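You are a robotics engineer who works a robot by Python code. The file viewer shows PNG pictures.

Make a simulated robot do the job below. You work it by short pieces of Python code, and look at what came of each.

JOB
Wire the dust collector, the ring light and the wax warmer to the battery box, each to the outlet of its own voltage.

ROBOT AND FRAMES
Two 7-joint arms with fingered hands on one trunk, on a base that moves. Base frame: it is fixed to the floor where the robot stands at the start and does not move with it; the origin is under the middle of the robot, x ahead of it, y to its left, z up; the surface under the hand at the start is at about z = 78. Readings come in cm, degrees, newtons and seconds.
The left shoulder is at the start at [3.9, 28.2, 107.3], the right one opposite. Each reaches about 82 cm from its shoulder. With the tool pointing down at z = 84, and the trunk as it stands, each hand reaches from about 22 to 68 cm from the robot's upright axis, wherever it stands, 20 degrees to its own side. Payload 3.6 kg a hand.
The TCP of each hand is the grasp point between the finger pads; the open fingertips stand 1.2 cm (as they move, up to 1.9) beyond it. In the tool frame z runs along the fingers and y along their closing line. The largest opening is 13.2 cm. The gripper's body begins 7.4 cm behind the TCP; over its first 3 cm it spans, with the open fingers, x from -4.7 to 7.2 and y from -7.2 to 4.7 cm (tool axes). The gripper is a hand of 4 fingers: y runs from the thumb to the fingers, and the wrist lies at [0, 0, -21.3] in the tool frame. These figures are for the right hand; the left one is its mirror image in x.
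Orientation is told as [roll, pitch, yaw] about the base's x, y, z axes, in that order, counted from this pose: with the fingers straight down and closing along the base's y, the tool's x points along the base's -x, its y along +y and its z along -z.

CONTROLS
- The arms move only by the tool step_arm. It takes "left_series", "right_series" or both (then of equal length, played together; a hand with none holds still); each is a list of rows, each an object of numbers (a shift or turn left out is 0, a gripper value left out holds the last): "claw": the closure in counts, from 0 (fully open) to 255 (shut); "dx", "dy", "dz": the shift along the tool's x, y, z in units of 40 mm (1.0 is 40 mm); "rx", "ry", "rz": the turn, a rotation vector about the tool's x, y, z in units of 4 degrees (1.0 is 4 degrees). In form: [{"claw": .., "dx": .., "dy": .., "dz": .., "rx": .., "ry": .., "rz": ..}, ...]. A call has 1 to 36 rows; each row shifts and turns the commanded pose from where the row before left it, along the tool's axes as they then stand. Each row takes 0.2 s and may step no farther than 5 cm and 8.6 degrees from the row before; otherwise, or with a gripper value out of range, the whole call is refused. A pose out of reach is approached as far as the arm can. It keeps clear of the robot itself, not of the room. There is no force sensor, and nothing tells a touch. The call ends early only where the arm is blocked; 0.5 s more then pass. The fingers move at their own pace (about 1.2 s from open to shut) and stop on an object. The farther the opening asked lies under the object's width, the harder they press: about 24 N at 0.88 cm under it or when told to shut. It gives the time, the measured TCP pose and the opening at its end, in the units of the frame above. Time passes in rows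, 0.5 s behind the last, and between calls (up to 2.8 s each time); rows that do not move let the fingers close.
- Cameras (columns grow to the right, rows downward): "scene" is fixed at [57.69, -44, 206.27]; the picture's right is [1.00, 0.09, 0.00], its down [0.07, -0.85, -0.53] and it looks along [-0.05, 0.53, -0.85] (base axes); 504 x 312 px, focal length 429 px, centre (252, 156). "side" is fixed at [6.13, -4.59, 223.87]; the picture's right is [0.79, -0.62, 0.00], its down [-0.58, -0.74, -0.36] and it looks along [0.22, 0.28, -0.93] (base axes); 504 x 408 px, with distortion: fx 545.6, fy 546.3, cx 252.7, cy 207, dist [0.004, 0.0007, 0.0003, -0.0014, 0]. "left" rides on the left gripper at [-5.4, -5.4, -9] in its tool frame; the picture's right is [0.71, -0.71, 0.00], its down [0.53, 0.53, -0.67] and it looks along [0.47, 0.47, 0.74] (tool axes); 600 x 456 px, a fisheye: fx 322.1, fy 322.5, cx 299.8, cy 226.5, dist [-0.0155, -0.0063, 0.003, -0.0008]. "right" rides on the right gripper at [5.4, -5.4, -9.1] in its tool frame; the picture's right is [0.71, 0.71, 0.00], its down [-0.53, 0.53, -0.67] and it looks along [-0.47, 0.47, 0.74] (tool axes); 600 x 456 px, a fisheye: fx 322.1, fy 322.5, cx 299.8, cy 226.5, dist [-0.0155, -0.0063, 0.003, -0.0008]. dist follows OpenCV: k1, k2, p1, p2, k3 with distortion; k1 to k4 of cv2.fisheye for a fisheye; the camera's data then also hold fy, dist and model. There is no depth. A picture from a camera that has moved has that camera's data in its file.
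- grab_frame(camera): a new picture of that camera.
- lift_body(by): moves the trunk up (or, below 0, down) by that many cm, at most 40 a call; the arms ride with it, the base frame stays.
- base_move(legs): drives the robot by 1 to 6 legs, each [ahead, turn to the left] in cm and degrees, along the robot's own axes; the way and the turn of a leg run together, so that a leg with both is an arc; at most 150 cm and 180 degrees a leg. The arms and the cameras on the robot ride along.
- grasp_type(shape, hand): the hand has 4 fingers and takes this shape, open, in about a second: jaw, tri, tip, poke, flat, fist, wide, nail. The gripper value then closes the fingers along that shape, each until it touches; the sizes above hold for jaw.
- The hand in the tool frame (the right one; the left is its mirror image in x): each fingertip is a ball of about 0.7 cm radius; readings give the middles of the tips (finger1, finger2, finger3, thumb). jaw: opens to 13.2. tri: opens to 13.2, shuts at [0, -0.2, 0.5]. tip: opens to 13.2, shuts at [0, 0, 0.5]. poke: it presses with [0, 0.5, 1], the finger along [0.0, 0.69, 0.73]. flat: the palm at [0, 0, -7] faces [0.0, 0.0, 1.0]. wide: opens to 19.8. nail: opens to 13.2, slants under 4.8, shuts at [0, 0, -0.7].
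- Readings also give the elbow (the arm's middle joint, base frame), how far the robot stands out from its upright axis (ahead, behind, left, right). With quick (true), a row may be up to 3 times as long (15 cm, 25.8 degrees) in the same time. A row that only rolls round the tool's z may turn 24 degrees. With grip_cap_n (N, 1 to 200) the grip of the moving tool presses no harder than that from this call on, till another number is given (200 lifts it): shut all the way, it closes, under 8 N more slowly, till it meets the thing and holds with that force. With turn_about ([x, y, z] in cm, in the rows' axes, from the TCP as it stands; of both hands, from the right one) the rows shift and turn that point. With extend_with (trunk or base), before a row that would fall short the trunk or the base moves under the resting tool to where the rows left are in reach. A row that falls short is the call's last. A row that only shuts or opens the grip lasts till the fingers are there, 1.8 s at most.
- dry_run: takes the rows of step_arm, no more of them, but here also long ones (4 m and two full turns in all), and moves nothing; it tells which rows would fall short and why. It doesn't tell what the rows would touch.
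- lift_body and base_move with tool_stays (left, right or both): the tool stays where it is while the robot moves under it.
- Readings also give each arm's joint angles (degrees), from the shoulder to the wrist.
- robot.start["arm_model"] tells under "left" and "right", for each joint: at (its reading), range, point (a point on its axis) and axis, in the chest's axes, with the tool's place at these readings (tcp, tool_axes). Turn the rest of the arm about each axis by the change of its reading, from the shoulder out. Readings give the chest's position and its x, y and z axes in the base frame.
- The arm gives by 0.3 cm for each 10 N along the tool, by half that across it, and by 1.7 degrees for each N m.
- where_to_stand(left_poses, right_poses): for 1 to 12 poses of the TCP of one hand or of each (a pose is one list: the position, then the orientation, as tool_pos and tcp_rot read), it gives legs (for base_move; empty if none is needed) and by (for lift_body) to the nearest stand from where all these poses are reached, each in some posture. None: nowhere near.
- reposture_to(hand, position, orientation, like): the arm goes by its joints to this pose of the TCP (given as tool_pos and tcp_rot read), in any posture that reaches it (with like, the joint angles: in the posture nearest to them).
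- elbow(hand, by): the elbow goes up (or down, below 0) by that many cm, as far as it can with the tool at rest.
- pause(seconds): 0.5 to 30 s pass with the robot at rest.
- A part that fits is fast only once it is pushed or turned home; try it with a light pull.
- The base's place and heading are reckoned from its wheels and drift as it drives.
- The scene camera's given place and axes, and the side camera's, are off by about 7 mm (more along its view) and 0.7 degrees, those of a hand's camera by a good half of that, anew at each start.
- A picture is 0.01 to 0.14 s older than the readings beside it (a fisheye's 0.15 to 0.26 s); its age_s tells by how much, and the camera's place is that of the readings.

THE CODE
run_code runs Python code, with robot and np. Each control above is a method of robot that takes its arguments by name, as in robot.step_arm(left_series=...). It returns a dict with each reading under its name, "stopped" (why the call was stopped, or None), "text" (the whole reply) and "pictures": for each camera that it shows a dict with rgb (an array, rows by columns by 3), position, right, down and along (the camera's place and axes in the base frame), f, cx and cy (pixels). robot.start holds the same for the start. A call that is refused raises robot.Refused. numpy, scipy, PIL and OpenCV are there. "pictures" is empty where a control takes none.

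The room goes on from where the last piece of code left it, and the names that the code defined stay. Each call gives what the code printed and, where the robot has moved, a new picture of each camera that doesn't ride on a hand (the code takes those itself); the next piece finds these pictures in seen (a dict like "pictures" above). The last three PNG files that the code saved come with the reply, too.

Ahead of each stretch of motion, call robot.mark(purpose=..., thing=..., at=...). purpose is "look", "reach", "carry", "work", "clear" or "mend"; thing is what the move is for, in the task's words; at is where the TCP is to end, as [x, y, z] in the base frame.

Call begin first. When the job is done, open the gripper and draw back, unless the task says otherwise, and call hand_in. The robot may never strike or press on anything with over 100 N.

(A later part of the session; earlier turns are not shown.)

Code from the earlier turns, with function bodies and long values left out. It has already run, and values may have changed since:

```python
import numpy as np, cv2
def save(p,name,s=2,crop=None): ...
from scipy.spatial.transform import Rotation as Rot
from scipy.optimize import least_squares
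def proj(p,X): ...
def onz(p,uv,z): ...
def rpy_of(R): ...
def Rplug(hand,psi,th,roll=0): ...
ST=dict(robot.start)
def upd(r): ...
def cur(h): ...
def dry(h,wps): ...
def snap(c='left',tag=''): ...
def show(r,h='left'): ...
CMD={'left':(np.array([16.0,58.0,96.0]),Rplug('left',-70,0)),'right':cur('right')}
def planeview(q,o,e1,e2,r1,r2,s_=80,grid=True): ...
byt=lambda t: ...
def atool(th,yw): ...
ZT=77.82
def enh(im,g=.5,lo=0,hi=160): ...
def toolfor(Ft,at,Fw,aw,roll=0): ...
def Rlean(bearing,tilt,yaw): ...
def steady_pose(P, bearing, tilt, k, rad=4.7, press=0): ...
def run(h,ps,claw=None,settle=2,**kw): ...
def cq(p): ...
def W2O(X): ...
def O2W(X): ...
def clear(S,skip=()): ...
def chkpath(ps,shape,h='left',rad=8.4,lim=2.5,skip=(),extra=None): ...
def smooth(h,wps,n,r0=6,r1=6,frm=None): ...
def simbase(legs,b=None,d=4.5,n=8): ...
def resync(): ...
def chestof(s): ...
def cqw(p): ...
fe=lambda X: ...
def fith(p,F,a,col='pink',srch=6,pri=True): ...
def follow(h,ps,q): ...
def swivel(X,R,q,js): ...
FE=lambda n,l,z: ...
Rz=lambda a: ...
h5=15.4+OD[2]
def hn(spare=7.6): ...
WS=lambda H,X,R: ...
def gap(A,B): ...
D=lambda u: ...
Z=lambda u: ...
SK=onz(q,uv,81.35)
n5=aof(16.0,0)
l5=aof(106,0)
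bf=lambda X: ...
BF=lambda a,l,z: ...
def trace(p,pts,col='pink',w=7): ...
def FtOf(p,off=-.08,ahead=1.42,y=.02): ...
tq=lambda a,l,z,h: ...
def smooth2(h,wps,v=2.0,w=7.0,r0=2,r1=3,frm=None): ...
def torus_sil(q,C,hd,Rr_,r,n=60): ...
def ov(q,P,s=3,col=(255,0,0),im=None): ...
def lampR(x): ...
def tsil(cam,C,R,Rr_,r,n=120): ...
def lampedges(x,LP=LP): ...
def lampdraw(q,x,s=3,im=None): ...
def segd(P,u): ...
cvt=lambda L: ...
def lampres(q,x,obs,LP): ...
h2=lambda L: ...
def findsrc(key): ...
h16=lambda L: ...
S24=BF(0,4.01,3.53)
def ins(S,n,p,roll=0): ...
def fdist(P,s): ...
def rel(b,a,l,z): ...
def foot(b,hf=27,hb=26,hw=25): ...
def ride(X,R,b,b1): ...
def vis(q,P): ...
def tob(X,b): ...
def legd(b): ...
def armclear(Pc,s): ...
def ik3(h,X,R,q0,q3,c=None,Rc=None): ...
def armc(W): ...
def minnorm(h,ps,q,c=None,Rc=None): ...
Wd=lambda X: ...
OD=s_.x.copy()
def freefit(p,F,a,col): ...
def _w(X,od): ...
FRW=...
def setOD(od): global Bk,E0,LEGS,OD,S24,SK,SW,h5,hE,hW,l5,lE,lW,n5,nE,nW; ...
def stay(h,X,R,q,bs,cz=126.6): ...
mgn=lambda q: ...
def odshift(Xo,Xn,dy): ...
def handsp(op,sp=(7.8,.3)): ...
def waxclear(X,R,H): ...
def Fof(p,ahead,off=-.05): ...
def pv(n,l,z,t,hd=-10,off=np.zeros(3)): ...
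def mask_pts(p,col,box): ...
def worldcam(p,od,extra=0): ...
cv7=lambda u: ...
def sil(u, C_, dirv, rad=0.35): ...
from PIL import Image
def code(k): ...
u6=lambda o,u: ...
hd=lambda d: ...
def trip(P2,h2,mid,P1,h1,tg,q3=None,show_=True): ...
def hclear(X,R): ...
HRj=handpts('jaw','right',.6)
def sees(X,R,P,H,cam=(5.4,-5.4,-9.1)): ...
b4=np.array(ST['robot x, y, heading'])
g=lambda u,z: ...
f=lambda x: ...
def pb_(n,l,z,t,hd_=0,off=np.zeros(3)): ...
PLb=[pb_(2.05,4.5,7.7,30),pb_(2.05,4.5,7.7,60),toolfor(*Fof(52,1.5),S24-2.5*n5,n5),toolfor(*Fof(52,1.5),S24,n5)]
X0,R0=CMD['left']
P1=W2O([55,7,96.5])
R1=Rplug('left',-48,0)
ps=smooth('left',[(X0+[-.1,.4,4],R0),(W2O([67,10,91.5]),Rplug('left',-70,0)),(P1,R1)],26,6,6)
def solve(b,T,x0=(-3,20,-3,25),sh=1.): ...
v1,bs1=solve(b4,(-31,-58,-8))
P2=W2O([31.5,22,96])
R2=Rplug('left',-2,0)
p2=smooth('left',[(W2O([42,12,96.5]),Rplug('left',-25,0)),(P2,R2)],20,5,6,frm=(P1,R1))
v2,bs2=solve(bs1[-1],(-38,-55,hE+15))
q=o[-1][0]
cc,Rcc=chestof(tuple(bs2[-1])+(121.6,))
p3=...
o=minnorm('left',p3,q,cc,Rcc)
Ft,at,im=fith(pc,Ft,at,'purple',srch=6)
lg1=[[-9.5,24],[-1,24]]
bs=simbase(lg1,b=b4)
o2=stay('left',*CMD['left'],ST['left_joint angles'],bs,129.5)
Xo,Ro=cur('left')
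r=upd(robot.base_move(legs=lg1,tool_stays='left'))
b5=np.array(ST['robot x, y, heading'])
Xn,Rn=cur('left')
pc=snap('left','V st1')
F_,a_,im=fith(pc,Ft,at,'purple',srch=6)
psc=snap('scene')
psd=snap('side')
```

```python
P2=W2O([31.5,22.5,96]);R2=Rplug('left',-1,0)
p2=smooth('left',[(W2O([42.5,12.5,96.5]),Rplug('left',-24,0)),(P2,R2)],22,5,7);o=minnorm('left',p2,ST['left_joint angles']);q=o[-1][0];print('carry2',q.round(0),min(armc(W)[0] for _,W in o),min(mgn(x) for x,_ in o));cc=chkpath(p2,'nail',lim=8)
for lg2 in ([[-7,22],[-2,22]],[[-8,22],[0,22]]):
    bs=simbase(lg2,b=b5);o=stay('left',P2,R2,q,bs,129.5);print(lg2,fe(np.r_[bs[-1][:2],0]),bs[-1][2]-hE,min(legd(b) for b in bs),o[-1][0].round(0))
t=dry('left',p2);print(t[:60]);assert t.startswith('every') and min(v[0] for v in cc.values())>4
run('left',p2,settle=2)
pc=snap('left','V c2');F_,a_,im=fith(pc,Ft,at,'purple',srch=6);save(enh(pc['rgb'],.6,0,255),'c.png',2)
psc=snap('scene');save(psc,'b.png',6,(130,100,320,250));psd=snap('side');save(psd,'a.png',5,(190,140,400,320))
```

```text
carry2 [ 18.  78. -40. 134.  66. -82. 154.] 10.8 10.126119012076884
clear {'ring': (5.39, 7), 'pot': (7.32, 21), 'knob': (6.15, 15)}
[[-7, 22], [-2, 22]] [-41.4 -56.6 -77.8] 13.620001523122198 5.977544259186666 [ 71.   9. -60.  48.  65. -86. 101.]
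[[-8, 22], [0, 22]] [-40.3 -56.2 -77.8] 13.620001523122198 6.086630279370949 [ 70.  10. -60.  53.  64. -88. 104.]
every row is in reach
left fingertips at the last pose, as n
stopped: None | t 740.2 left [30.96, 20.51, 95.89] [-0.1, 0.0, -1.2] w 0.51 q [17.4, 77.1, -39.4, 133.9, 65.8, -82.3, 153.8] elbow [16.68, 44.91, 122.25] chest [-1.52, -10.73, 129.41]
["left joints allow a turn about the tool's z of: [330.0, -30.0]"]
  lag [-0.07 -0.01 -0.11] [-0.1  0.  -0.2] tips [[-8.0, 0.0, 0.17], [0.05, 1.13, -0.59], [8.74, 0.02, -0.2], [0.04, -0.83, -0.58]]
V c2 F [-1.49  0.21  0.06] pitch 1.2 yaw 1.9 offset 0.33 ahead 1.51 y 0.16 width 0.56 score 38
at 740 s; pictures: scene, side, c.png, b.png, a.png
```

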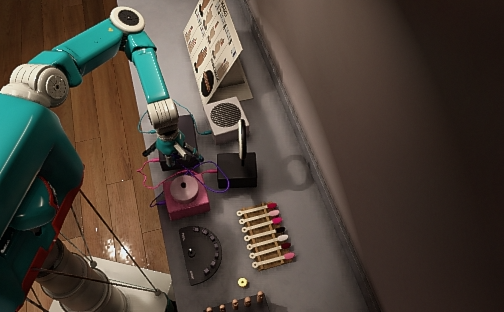

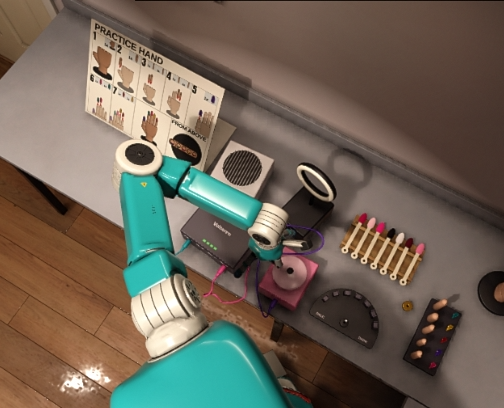

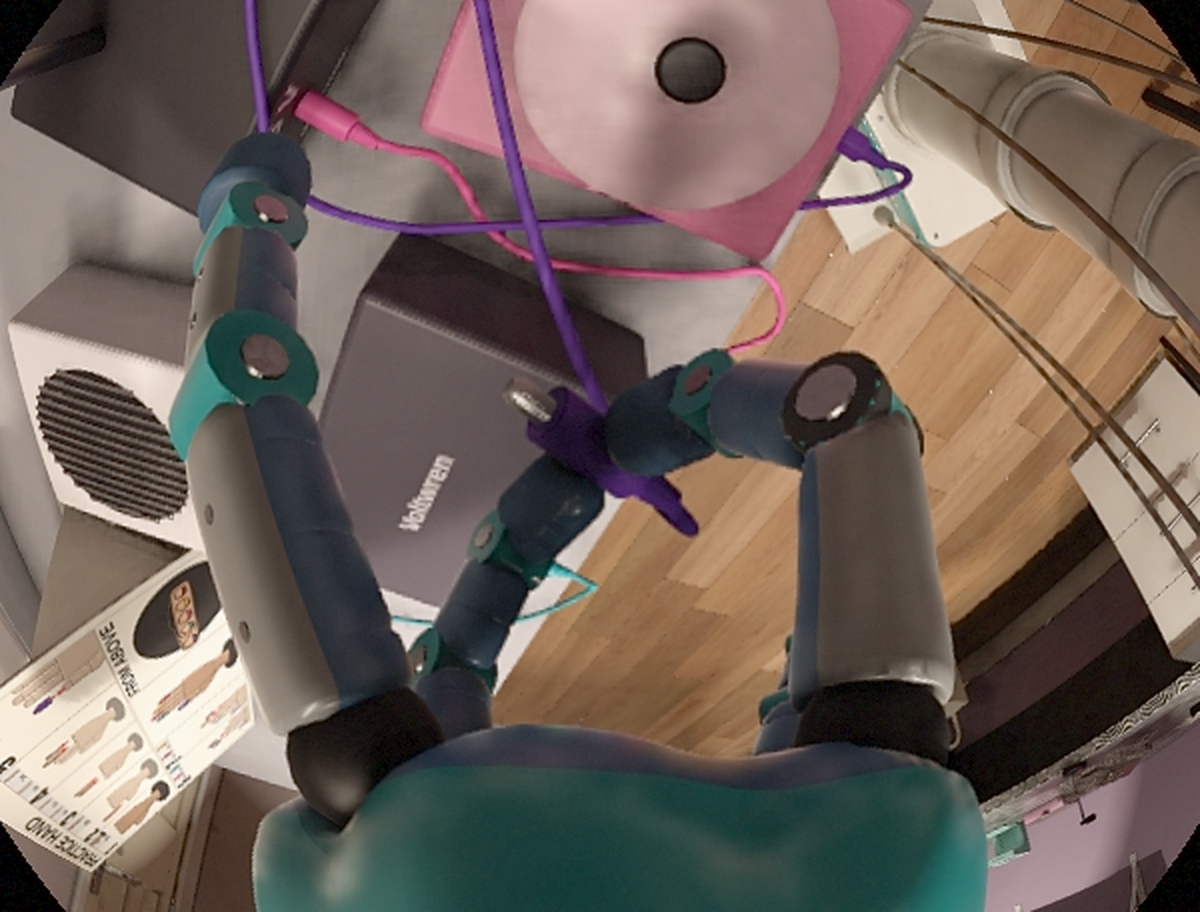

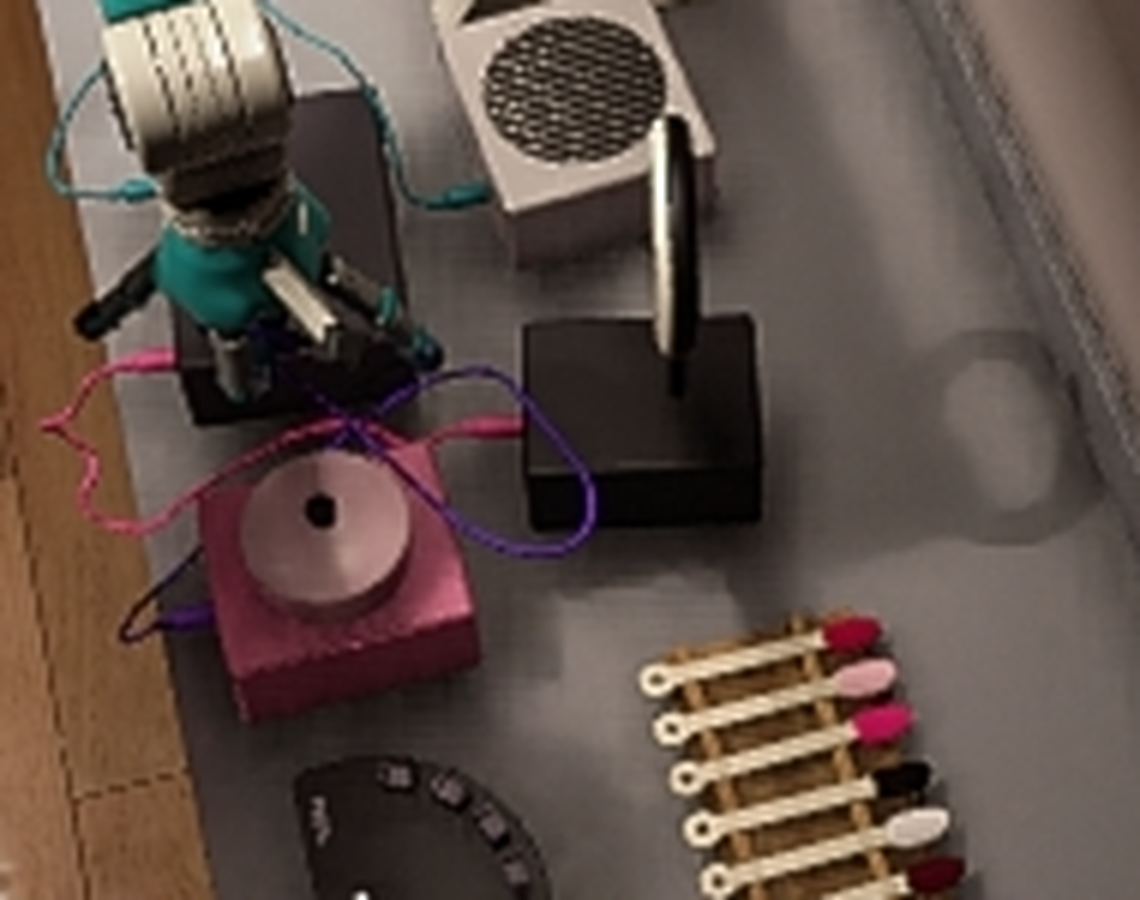

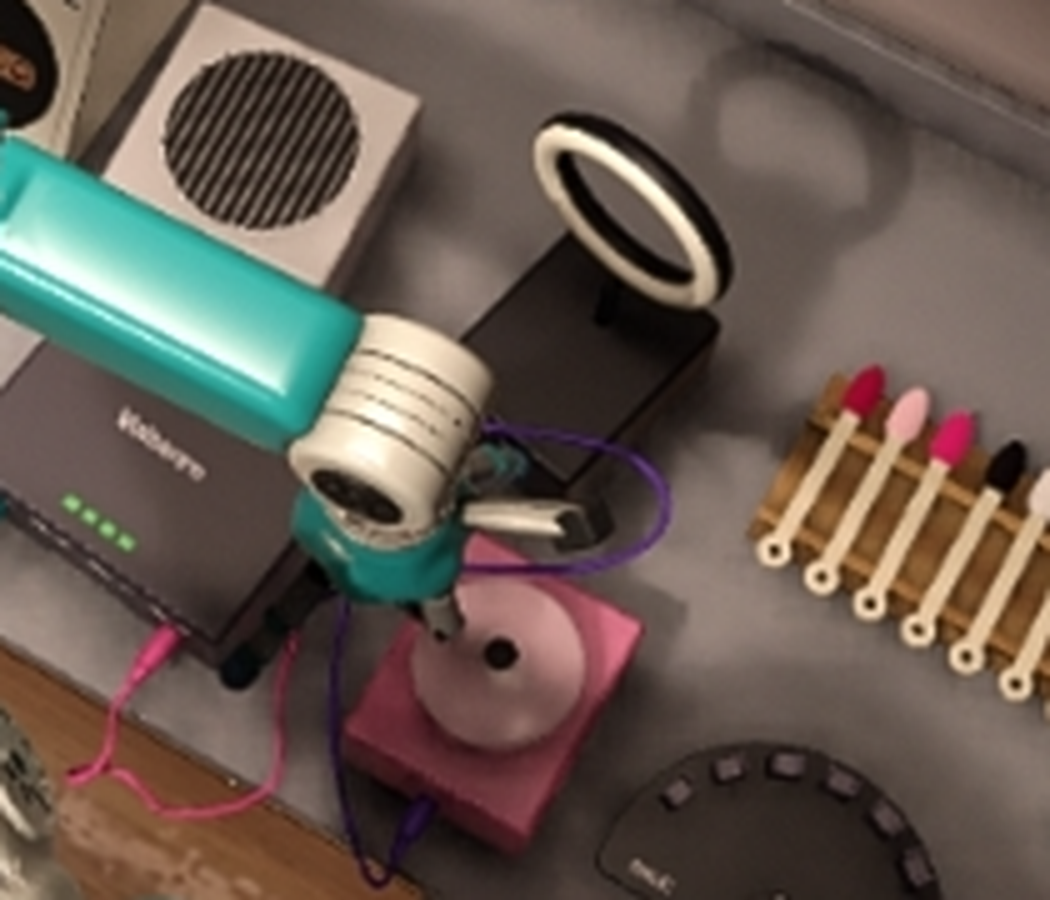

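```python
lg2=[[-8,22],[0,22.5]]
Xo,Ro=cur('left')
r=upd(robot.base_move(legs=lg2,tool_stays='left'));show(r,'left');b6=np.array(ST['robot x, y, heading']);resync()
Xn,Rn=cur('left');odshift(Xo,Xn,Rot.from_matrix(Rn@Ro.T).as_rotvec(degrees=True)[2]);print(b6,fe(np.r_[b6[:2],0]),b6[2]-hE,legd(b6),ST['right_tool_pos'])
pc=snap('left','V st2');F_,a_,im=fith(pc,Ft,at,'purple',srch=6);save(enh(pc['rgb'],.6,0,255),'c.png',2)
pr=snap('right','V st2 r');save(enh(pr['rgb'],.6,0,255),'b.png',1.5)
```

```text
stopped: None | t 747.6 left [29.99, 20.89, 95.78] [-0.1, -0.2, 0.0] w 0.56 q [65.8, 14.9, -59.3, 63.2, 62.9, -89.6, 108.0] elbow [1.68, 27.47, 118.84] chest [-7.47, -14.51, 129.42]
OD [-2.46 -1.13  3.3 ]
[ -7.46 -14.35  37.2 ] [-38.4 -56.5 -77.8] 12.600002741609941 15.241572566219162 [33.52, -7.36, 104.51]
V st2 F [-1.9   0.12 -0.13] pitch -1.7 yaw 0.2 offset 0.23 ahead 1.89 y 0.12 width 0.64 score 27
at 748 s; pictures: scene, side, c.png, b.png
```

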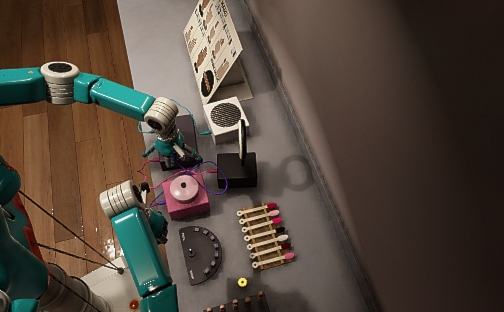

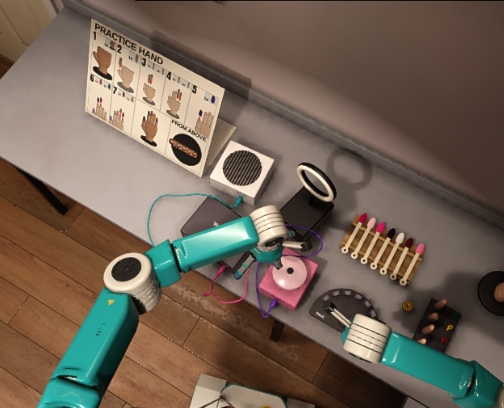

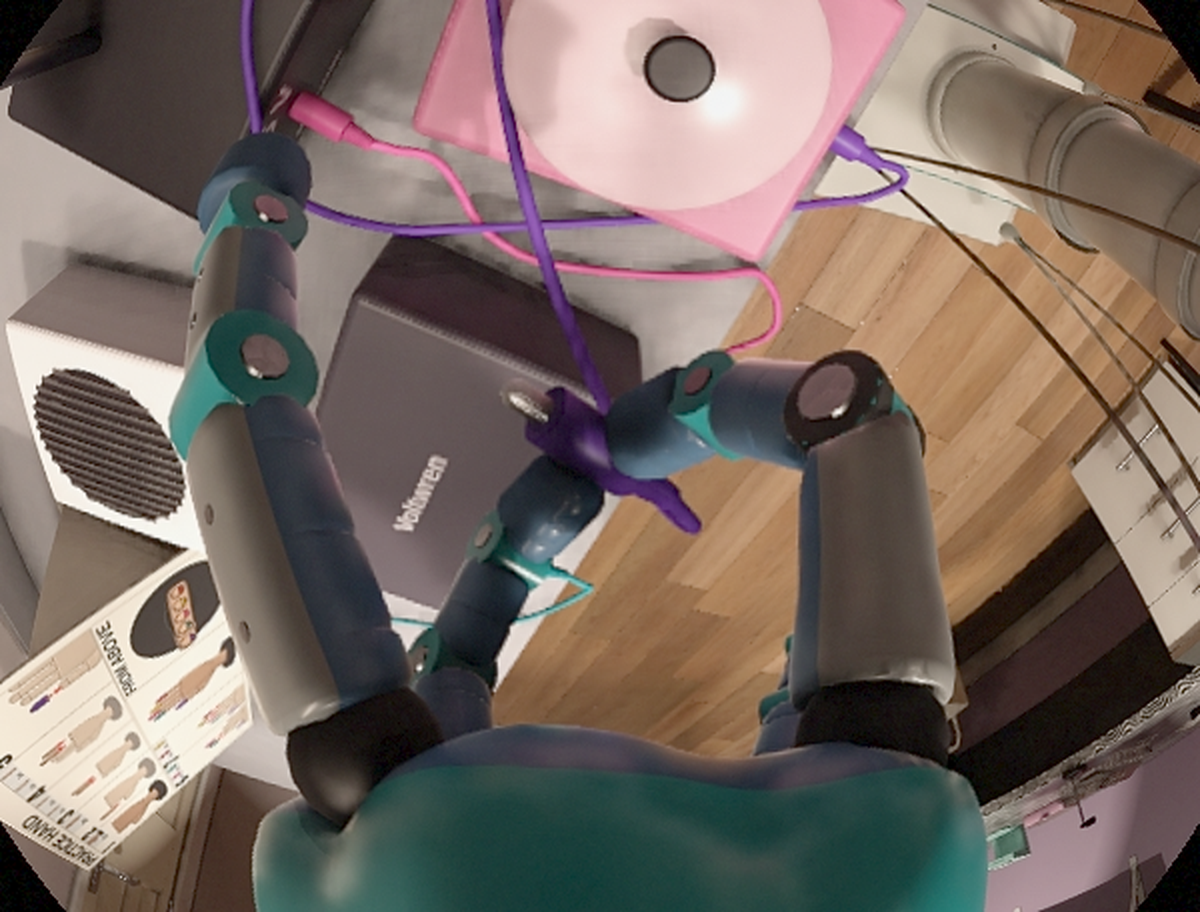

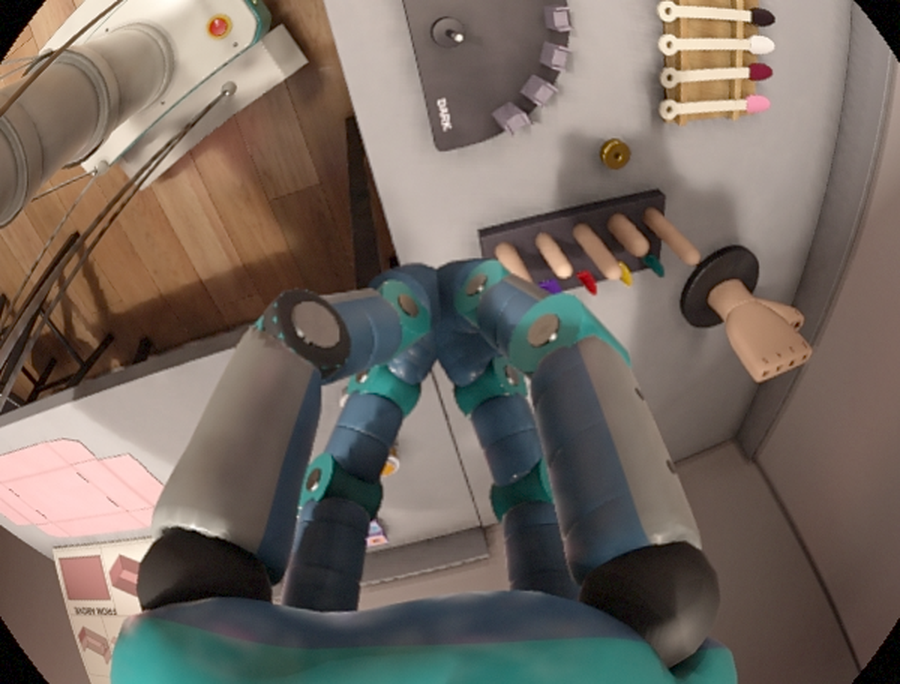

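```python
Ft,at=np.array([-1.58,.08,-.08]),atool(1,0)
q=cq(pc);qo=cq(byt('U st2'));od0=np.array([-.93,.10,.95])
g=lambda q,u,z:onz(q,np.array(u)/2-.25,z)
pairs=[((706,277),(762,264),84.6),((834,19),(905,8),84.6),((364,178),(416,130),84.6),((582,113),(679,68),90.2),((328,332),(353,295),84.6),((610,352),(640,335),ZT),((375,264),(400,236),ZT)]
A_=np.array([_w(g(qo,a,z),od0)[:2] for a,b,z in pairs]);Bq=np.array([g(q,b,z)[:2] for a,b,z in pairs])
f=lambda x:(Rot.from_euler('z',x[2],degrees=True).apply(np.c_[A_-[40,40],np.zeros(len(A_))])[:,:2]+[40,40]+x[:2]-Bq).ravel()
s_=least_squares(f,OD,loss='soft_l1',f_scale=.15);print(OD,s_.x,s_.fun.round(2));setOD(s_.x)
print('bat BR top',bf(g(q,(353,295),84.6)),'bottom FR',bf(g(q,(640,335),ZT)),'bottom BR',bf(g(q,(400,236),ZT)),'back edge',bf(g(q,(320,420),84.6)),'right top edge',bf(g(q,(550,385),84.6)))
print('edge',[fe(g(q,u,ZT)).round(2).tolist() for u in((925,10),(815,190),(770,262),(590,545),(497,690))])
print('logo',bf(g(q,(443,460),84.73)),bf(g(q,(400,527),84.73)),'h5',h5,'S24',S24)
save(planeview(dict(q,rgb=enh(pc['rgb'],.55,0,255)),BF(0,0,6.91),-l5,-n5,(-18,8),(-16,4),40),'a.png',1)
```

```text
[-2.46 -1.13  3.3 ] [-1.18  0.08  1.39] [ 0.25 -0.08 -0.03  0.13  0.03  0.09  0.   -0.05 -0.14 -0.07 -0.07  0.15  0.03 -0.14]
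bat BR top [12.93 -3.02  6.78] bottom FR [ 0.14 -2.88  0.  ] bottom BR [12.75 -2.58  0.  ] back edge [12.78  3.67  6.78] right top edge [ 4.48 -2.63  6.78]
edge [[-0.2, -54.6, 0.0], [0.1, -44.4, 0.0], [0.3, -40.2, 0.0], [0.7, -18.3, 0.0], [0.9, 4.7, 0.0]]
logo [6.99 3.11 6.91] [7.53 8.49 6.91] h5 16.682492135584766 S24 [20.67 32.07 81.35]
at 748 s; pictures: a.png
```

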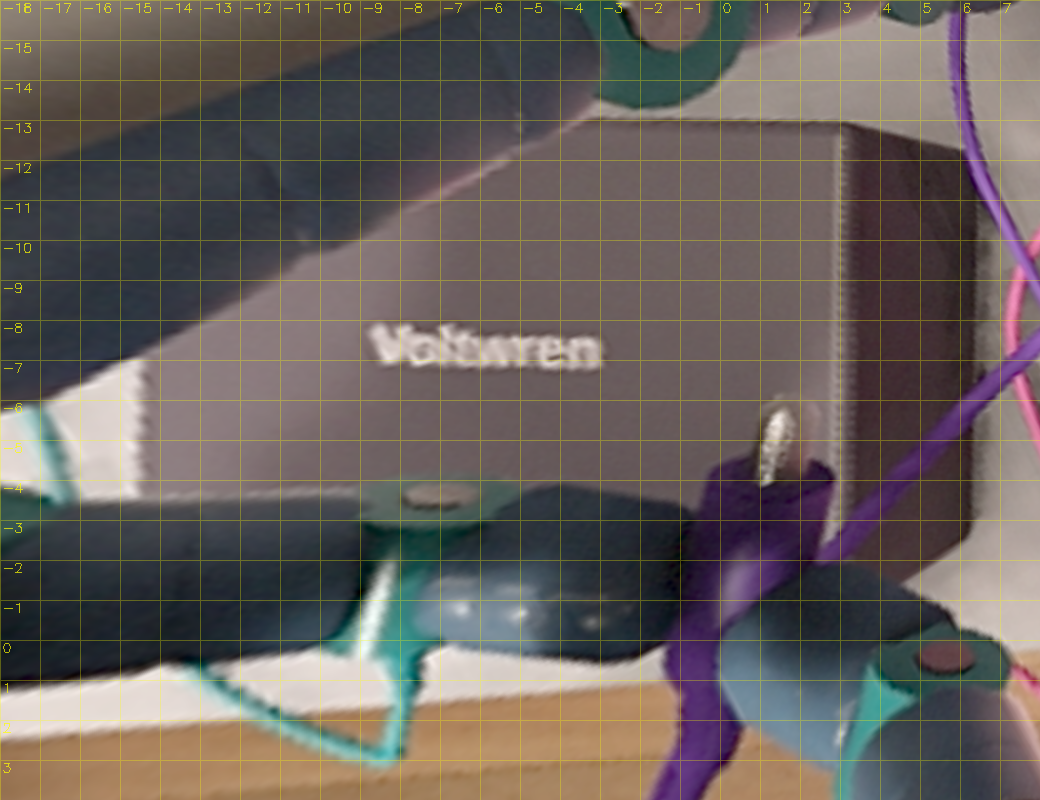

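```python
FRW['SK']=FRW['SK']+O2W(SK+.18*n5-.1*l5)-O2W(SK);setOD(OD)
A=smooth('left',[pb_(1.2,4.4,19.8,26,-3)],14,4,4);t=dry('left',A);print(t[:100]);assert t.startswith('every')
chkpath(A+[(A[-1][0]-[0,0,z],A[-1][1]) for z in range(1,10)],'nail',lim=6)
o=minnorm('left',A,ST['left_joint angles']);print(o[-1][0].round(0))
c,Rc=chestof(tuple(b6)+(120.5,))
seq=smooth('left',[pb_(2.05,4.5,7.7,30),pb_(2.05,4.5,7.7,55),pb_(-3,4.3,7.5,50),toolfor(*Fof(47,1.5),S24-2.5*n5,n5),toolfor(*Fof(47,1.5),S24,n5)],20,frm=(A[-1][0]-[0,0,9],A[-1][1]))
for q_,W in minnorm('left',seq,o[-1][0],c,Rc)[3::4]: print(q_.round(0),'elbow',tob(W[3],b6),W[3][2].round(0))
PRb=[steady_pose(BF(8,3,6.9),106,50,0,rad=.6),(BF(8,2,7.7),Rlean(100,40,-122)),(BF(8,2,7.7),Rlean(90,45,-122))]
for cz in(120.5,117):
    c,Rc=chestof(tuple(b6)+(cz,));Xr0,Rr0=CMD['right'];Xr0=Xr0+[0,0,cz-129.4]
    for X,R in PRb:
        o=minnorm('right',smooth('right',[(X,R)],20,frm=(Xr0,Rr0)),ST['right_joint angles'],c,Rc);print(cz,rpy_of(R).round(0),o[-1][0].round(0),o[-1][1][3].round(0))
print('right hand after sinking',min(clear(np.c_[Xr0+HRj[:,:3]@Rr0.T,HRj[:,3]]).values()))
```

```text
every row is in reach
left fingertips at the last pose, as now bent (base frame): [[29.1, 34.5, 100.
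clear {'bat': (3.69, 22)}
[ 45.  45. -51. 101.  49. -72. 123.]
[ 43.  44. -51. 101.  44. -69. 126.] elbow [24.5 45.7] 105.0
[ 26.  46. -48. 110.  13. -49. 138.] elbow [17.6 47.9] 101.0
[ 20.  49. -48. 116.  11. -51. 139.] elbow [14.3 49.8] 101.0
[ 21.  46. -50. 110.  11. -49. 138.] elbow [15.2 48.4] 100.0
[ 24.  45. -51. 107.  13. -49. 137.] elbow [16.4 47.6] 100.0
120.5 [ 40.  33. -17.] [ 69.  -5. -64.  29.  97. -32.  -1.] [ 27.  -9. 109.]
120.5 [ -29.   29. -130.] [ 67.  -9. -48.  31.  62. -44. 107.] [ 26.  -9. 108.]
120.5 [ -28.   37. -131.] [ 61.  -4. -55.  44.  47. -39. 123.] [ 27. -11. 106.]
117 [ 40.  33. -17.] [ 71.   1. -66.  42.  89. -33.  14.] [ 30. -11. 106.]
117 [ -29.   29. -130.] [ 67.  -4. -48.  42.  58. -49. 115.] [ 28. -10. 105.]
117 [ -28.   37. -131.] [ 63.  -1. -54.  53.  45. -45. 128.] [ 29. -12. 103.]
right hand after sinking 8.495119418686457
at 748 s; pictures: scene, side
```

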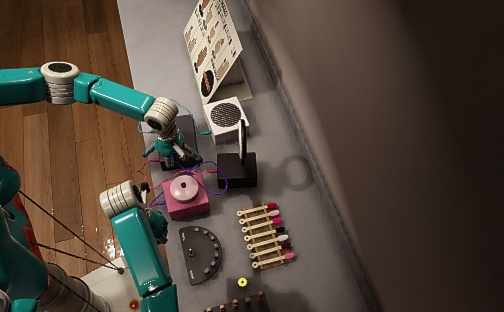

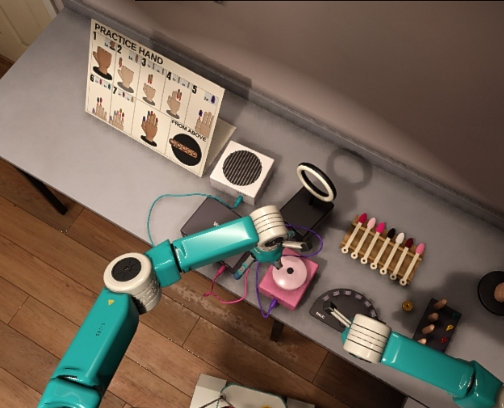

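```python
A=smooth('left',[pb_(1.2,4.4,20.6,26,-3)],14,4,4)
robot.mark(purpose='carry',thing='purple plug (to the battery box top, to slant it in the pinch)',at=[float(v) for v in pb_(2.05,4.5,7.7,30)[0]])
run('left',A,settle=0)
r=upd(robot.lift_body(by=-10));show(r,'left');resync();print(ST['right_tool_pos'],bf(cur('left')[0]))
pc=snap('left','V over');F_,a_,im=fith(pc,Ft,at,'purple',srch=3);save(enh(pc['rgb'],.6,0,255),'c.png',2)
psc=snap('scene');psd=snap('side');save(psd,'a.png',6,(170,190,340,330));save(psc,'b.png',8,(110,110,250,230))
```

```text
stopped: None | t 751.6 left [21.96, 32.74, 98.14] [0.0, -26.1, 13.5] w 0.45 q [45.5, 45.2, -49.6, 101.9, 49.6, -73.2, 122.9] elbow [-15.23, 37.13, 116.01] chest [-7.52, -14.5, 129.39]
["left joints allow a turn about the tool's z of: [360.0, -100.0]"]
  lag [-0.08 -0.04 -0.12] [ 0.02 -0.1  -0.18] tips [[-8.0, 0.0, 0.17], [0.05, 1.13, -0.59], [8.74, 0.02, -0.2], [0.02, -0.88, -0.61]]
stopped: None | t 753.4 left [22.02, 32.9, 88.27] [0.0, -26.2, 13.5] w 0.45 q [34.3, 31.5, -28.7, 102.0, 37.8, -87.0, 108.8] elbow [-14.83, 31.82, 98.68] chest [-7.28, -14.39, 119.54]
[33.34, -7.34, 94.51] [ 1.35  4.52 10.45]
V over F [-1.5   0.14  0.07] pitch -1.7 yaw 0.7 offset 0.42 ahead 1.49 y 0.13 width 0.61 score 44
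at 753 s; pictures: scene, side, c.png, a.png, b.png
```

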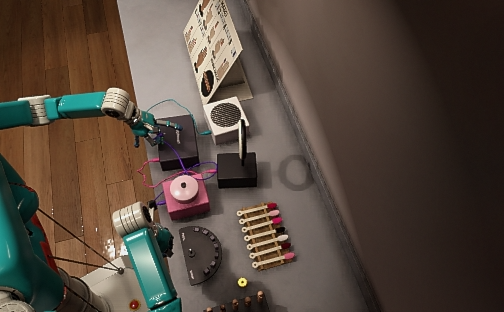

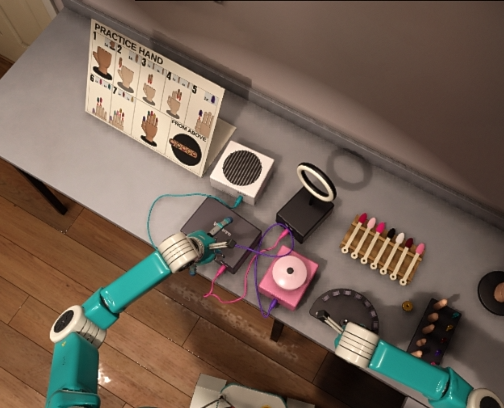

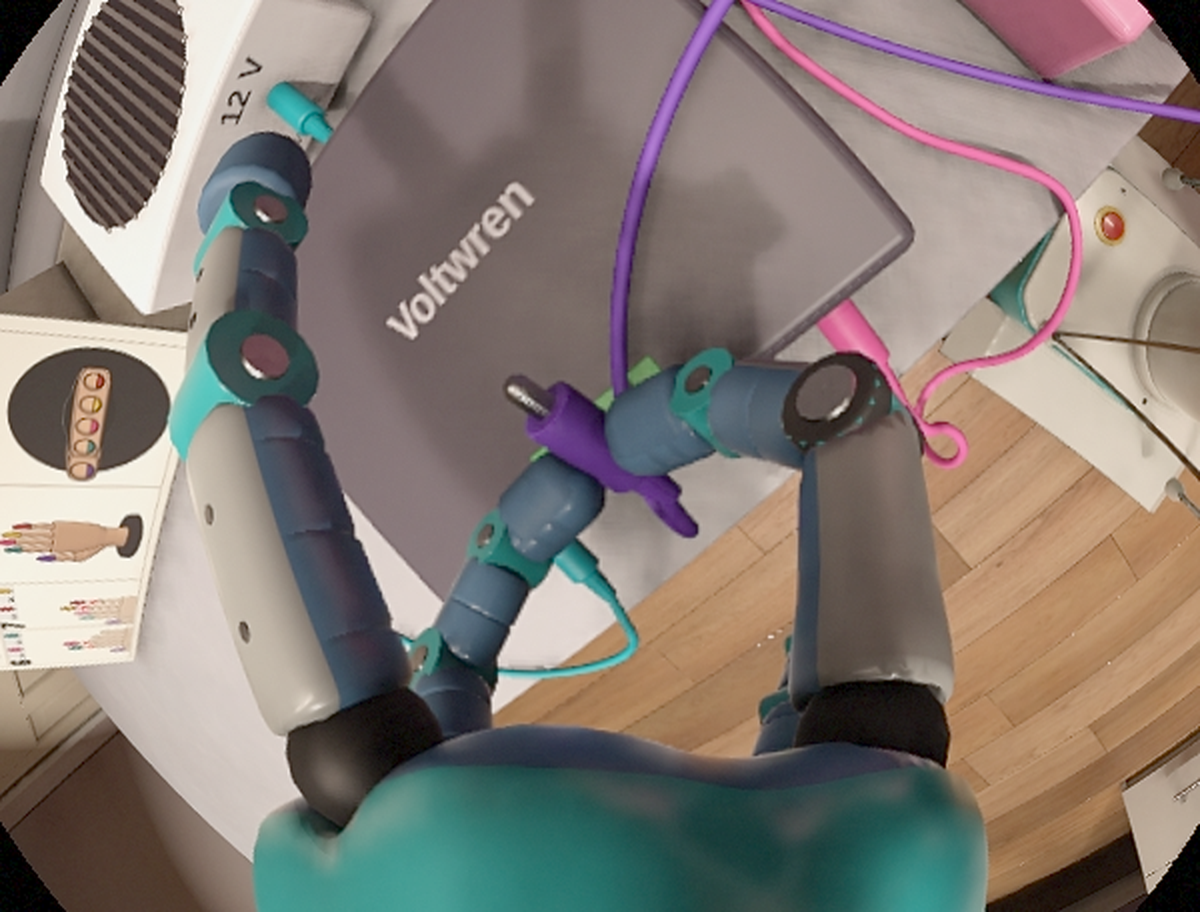

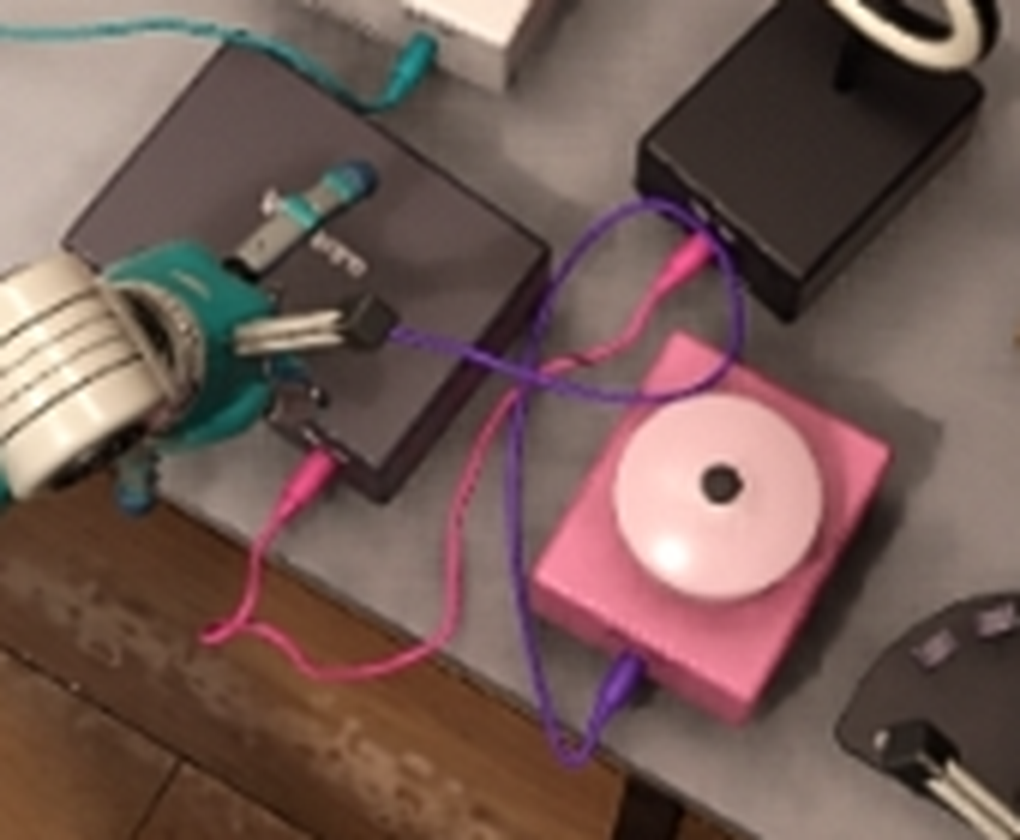

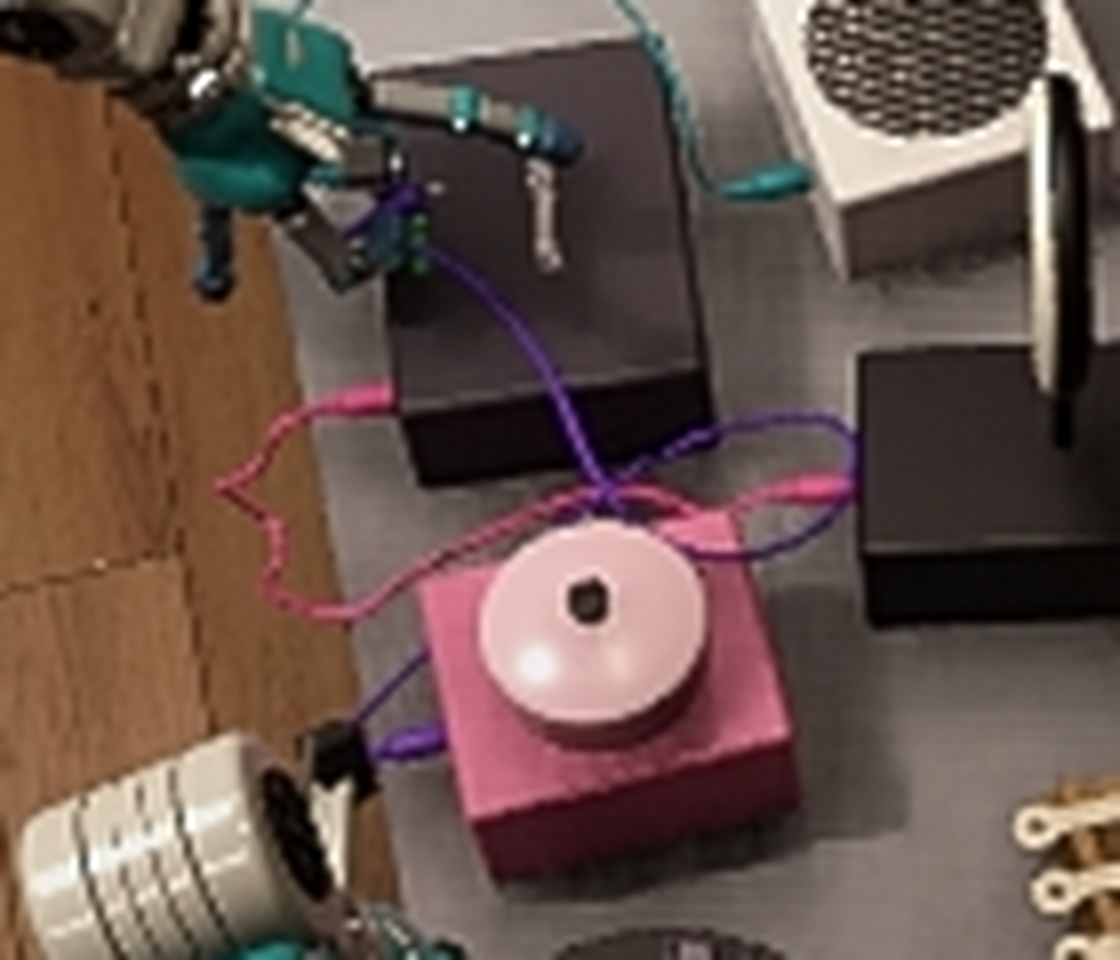

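```python
q=cq(pc);qs=cqw(psc);qd=cqw(psd)
print('front edge',[bf(g(q,u,84.6)).round(2).tolist() for u in((912,240),(850,300),(775,355))],'right edge',[bf(g(q,u,84.6)).round(2).tolist() for u in((900,215),(730,25))],'back',[bf(g(q,u,84.6)).round(2).tolist() for u in((430,0),(320,150))])
print('LEDs',bf(g(q,(648,362),84.73)),bf(g(q,(535,458),84.73)))
curveS=np.array([(435,258),(470,278),(500,303),(530,345),(555,390),(580,440),(605,490)])/8+[110,110]-.44
curveS=np.stack([np.interp(np.linspace(0,6,120),np.arange(7),curveS[:,k]) for k in(0,1)],1)
# offset of the scene camera at the battery's top corner
off_s=proj(qs,g(q,(912,238),84.6))[0]-(np.array([398,405])/8+[110,110]-.44);print('scene px offset',off_s)
for u in((622,392),(619,340),(621,280),(635,200),(660,130),(690,60),(722,3)):
    zs=np.linspace(84.5,90,56);P=np.array([g(q,u,z) for z in zs]);d=np.linalg.norm(proj(qs,P)[:,None]-off_s-curveS[None],axis=2).min(1);k=d.argmin();print(u,bf(P[k]).round(1),d[k].round(2),'| on top',bf(g(q,u,84.93)).round(1))
tp,tR=pc['pose'];print('plug F',bf(tp+tR@Ft),'tail',bf(tp+tR@(Ft-3.55*at)),'cam',bf(q['position']))
for z in(85,86,87): print('tail turn',z,bf(g(q,(692,530),z)).round(1),bf(g(q,(650,500),z)).round(1))
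save(enh(pc['rgb'],.6,0,255),'a.png',8,(250,170,380,290));save(enh(psc['rgb'],.6,0,255),'b.png',16,(135,115,190,165))
```

```text
front edge [[0.14, -2.58, 6.78], [0.0, -0.57, 6.78], [0.12, 1.61, 6.78]] right edge [[0.73, -2.73, 6.78], [6.37, -2.96, 6.78]] back [[12.94, 1.34, 6.78], [13.03, 6.77, 6.78]]
LEDs [1.95 4.03 6.91] [2.07 8.25 6.91]
scene px offset [0.55 0.63]
(622, 392) [1.8 5.2 6.7] 2.06 | on top [1.8 5.  7.1]
(619, 340) [2.8 4.3 6.7] 0.7 | on top [2.8 4.1 7.1]
(621, 280) [3.8 3.2 6.7] 0.52 | on top [3.8 3.1 7.1]
(635, 200) [4.9 1.5 7.1] 0.39 | on top [4.9 1.5 7.1]
(660, 130) [ 5.  -0.3  9.8] 0.09 | on top [ 5.6 -0.   7.1]
(690, 60) [ 5.8 -1.6  9.1] 0.03 | on top [ 6.3 -1.7  7.1]
(722, 3) [ 6.3 -3.   8.5] 0.05 | on top [ 6.8 -3.2  7.1]
plug F [ 2.67  4.54 11.22] tail [-0.54  4.72  9.71] cam [ 2.2  -1.28 21.44]
tail turn 85 [-2.   6.1  7.2] [-0.7  6.4  7.2]
tail turn 86 [-1.7  5.6  8.2] [-0.5  5.8  8.2]
tail turn 87 [-1.4  5.   9.2] [-0.3  5.3  9.2]
at 753 s; pictures: a.png, b.png
```

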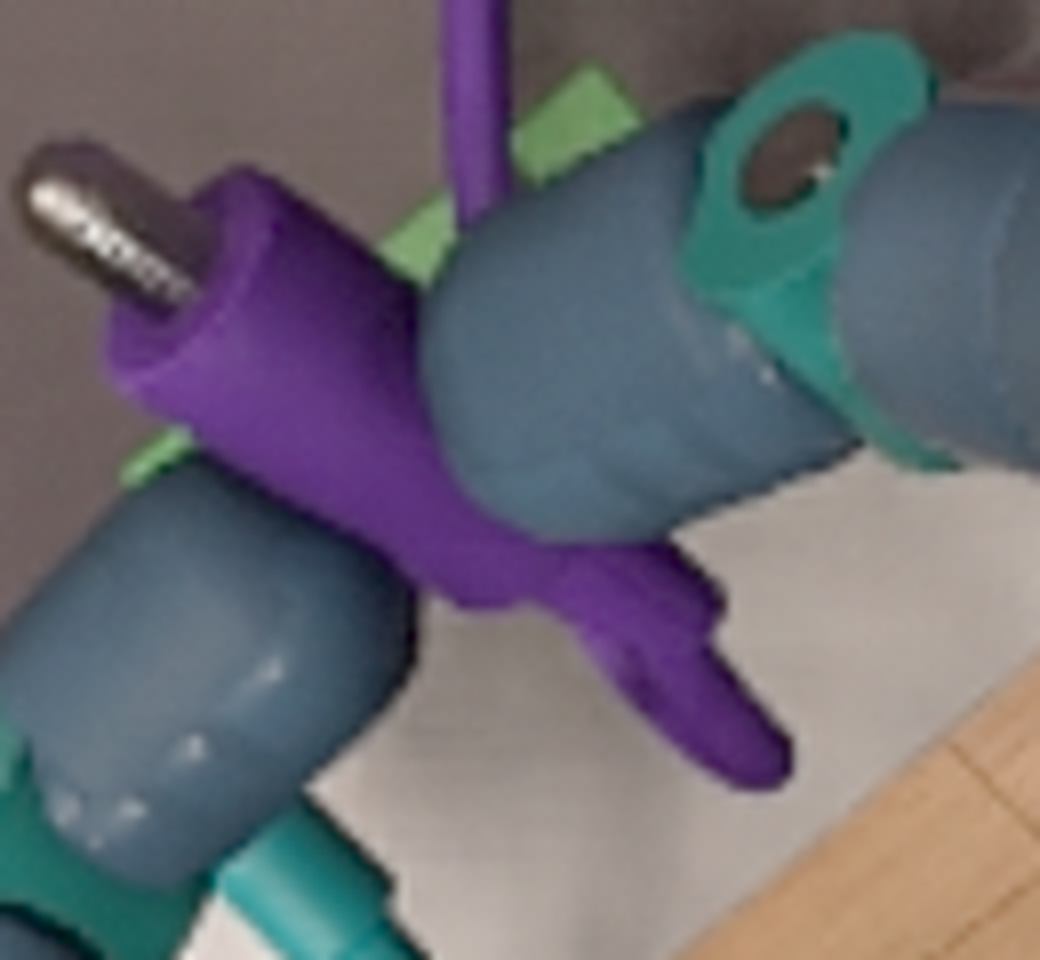

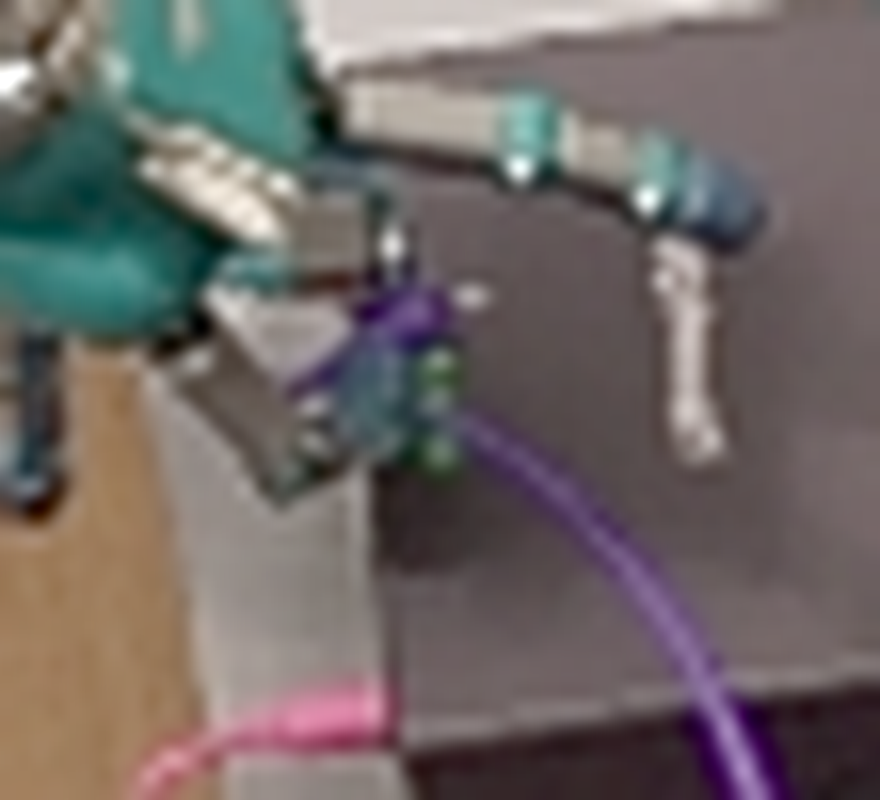

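```python
A=smooth('left',[pb_(1.5,6.6,10.2,27,14),pb_(1.8,7.8,9.2,28,28)],11,3,3)
seq=A+[pb_(1.95,7.8,7.7,t,26) for t in(30,36,42,48,55)]+smooth('left',[pb_(-2,6,8,52,12),toolfor(*Fof(47,1.5),S24-2.5*n5,n5)],10,frm=pb_(1.95,7.8,7.7,55,26))
for q_,W in minnorm('left',seq,ST['left_joint angles'])[2::3]: print(q_.round(0),'elbow',tob(W[3],b6),W[3][2].round(0))
t=dry('left',seq);print(t[:100]);assert t.startswith('every')
run('left',A,settle=2)
pc=snap('left','V yaw');F_,a_,im=fith(pc,Ft+[0,0,.1],at,'purple',srch=3);save(enh(pc['rgb'],.6,0,255),'c.png',2)
psc=snap('scene');save(enh(psc['rgb'],.7,0,255),'b.png',10,(120,105,220,195))
```

```text
[ 34.  31. -28. 102.  35. -88. 113.] elbow [22.  40.8] 98.0
[ 34.  29. -28. 101.  28. -90. 123.] elbow [21.9 40. ] 98.0
[ 33.  26. -28.  99.  21. -92. 132.] elbow [21.9 38.7] 97.0
[ 31.  26. -29.  98.  18. -88. 133.] elbow [21.  38.7] 97.0
[ 23.  27. -33. 105.  -0. -73. 140.] elbow [16.7 39.9] 94.0
[ 19.  29. -35. 108.  -7. -67. 142.] elbow [14.6 41. ] 94.0
[ 16.  38. -36. 116.   6. -61. 135.] elbow [12.5 45.5] 96.0
[ 16.  42. -40. 113.  13. -54. 129.] elbow [12.1 47. ] 97.0
every row is in reach
left fingertips at the last pose, as now bent (base frame): [[22.6, 32.5, 86.8
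stopped: None | t 756.1 left [21.63, 36.29, 86.82] [-0.1, -28.1, 45.0] w 0.46 q [32.9, 25.0, -27.2, 98.8, 18.8, -92.5, 134.2] elbow [-13.4, 29.07, 97.05] chest [-7.26, -14.39, 119.53]
["left joints allow a turn about the tool's z of: [360.0, -70.0]"]
  lag [ 0.02  0.02 -0.05] [ 0.01 -0.13  0.27] tips [[-8.0, 0.0, 0.17], [0.05, 1.13, -0.59], [8.74, 0.02, -0.2], [0.02, -0.88, -0.61]]
V yaw F [-1.51  0.14  0.15] pitch 0.6 yaw 0.6 offset 0.44 ahead 1.51 y 0.13 width 0.61 score 46
at 756 s; pictures: scene, side, c.png, b.png
```

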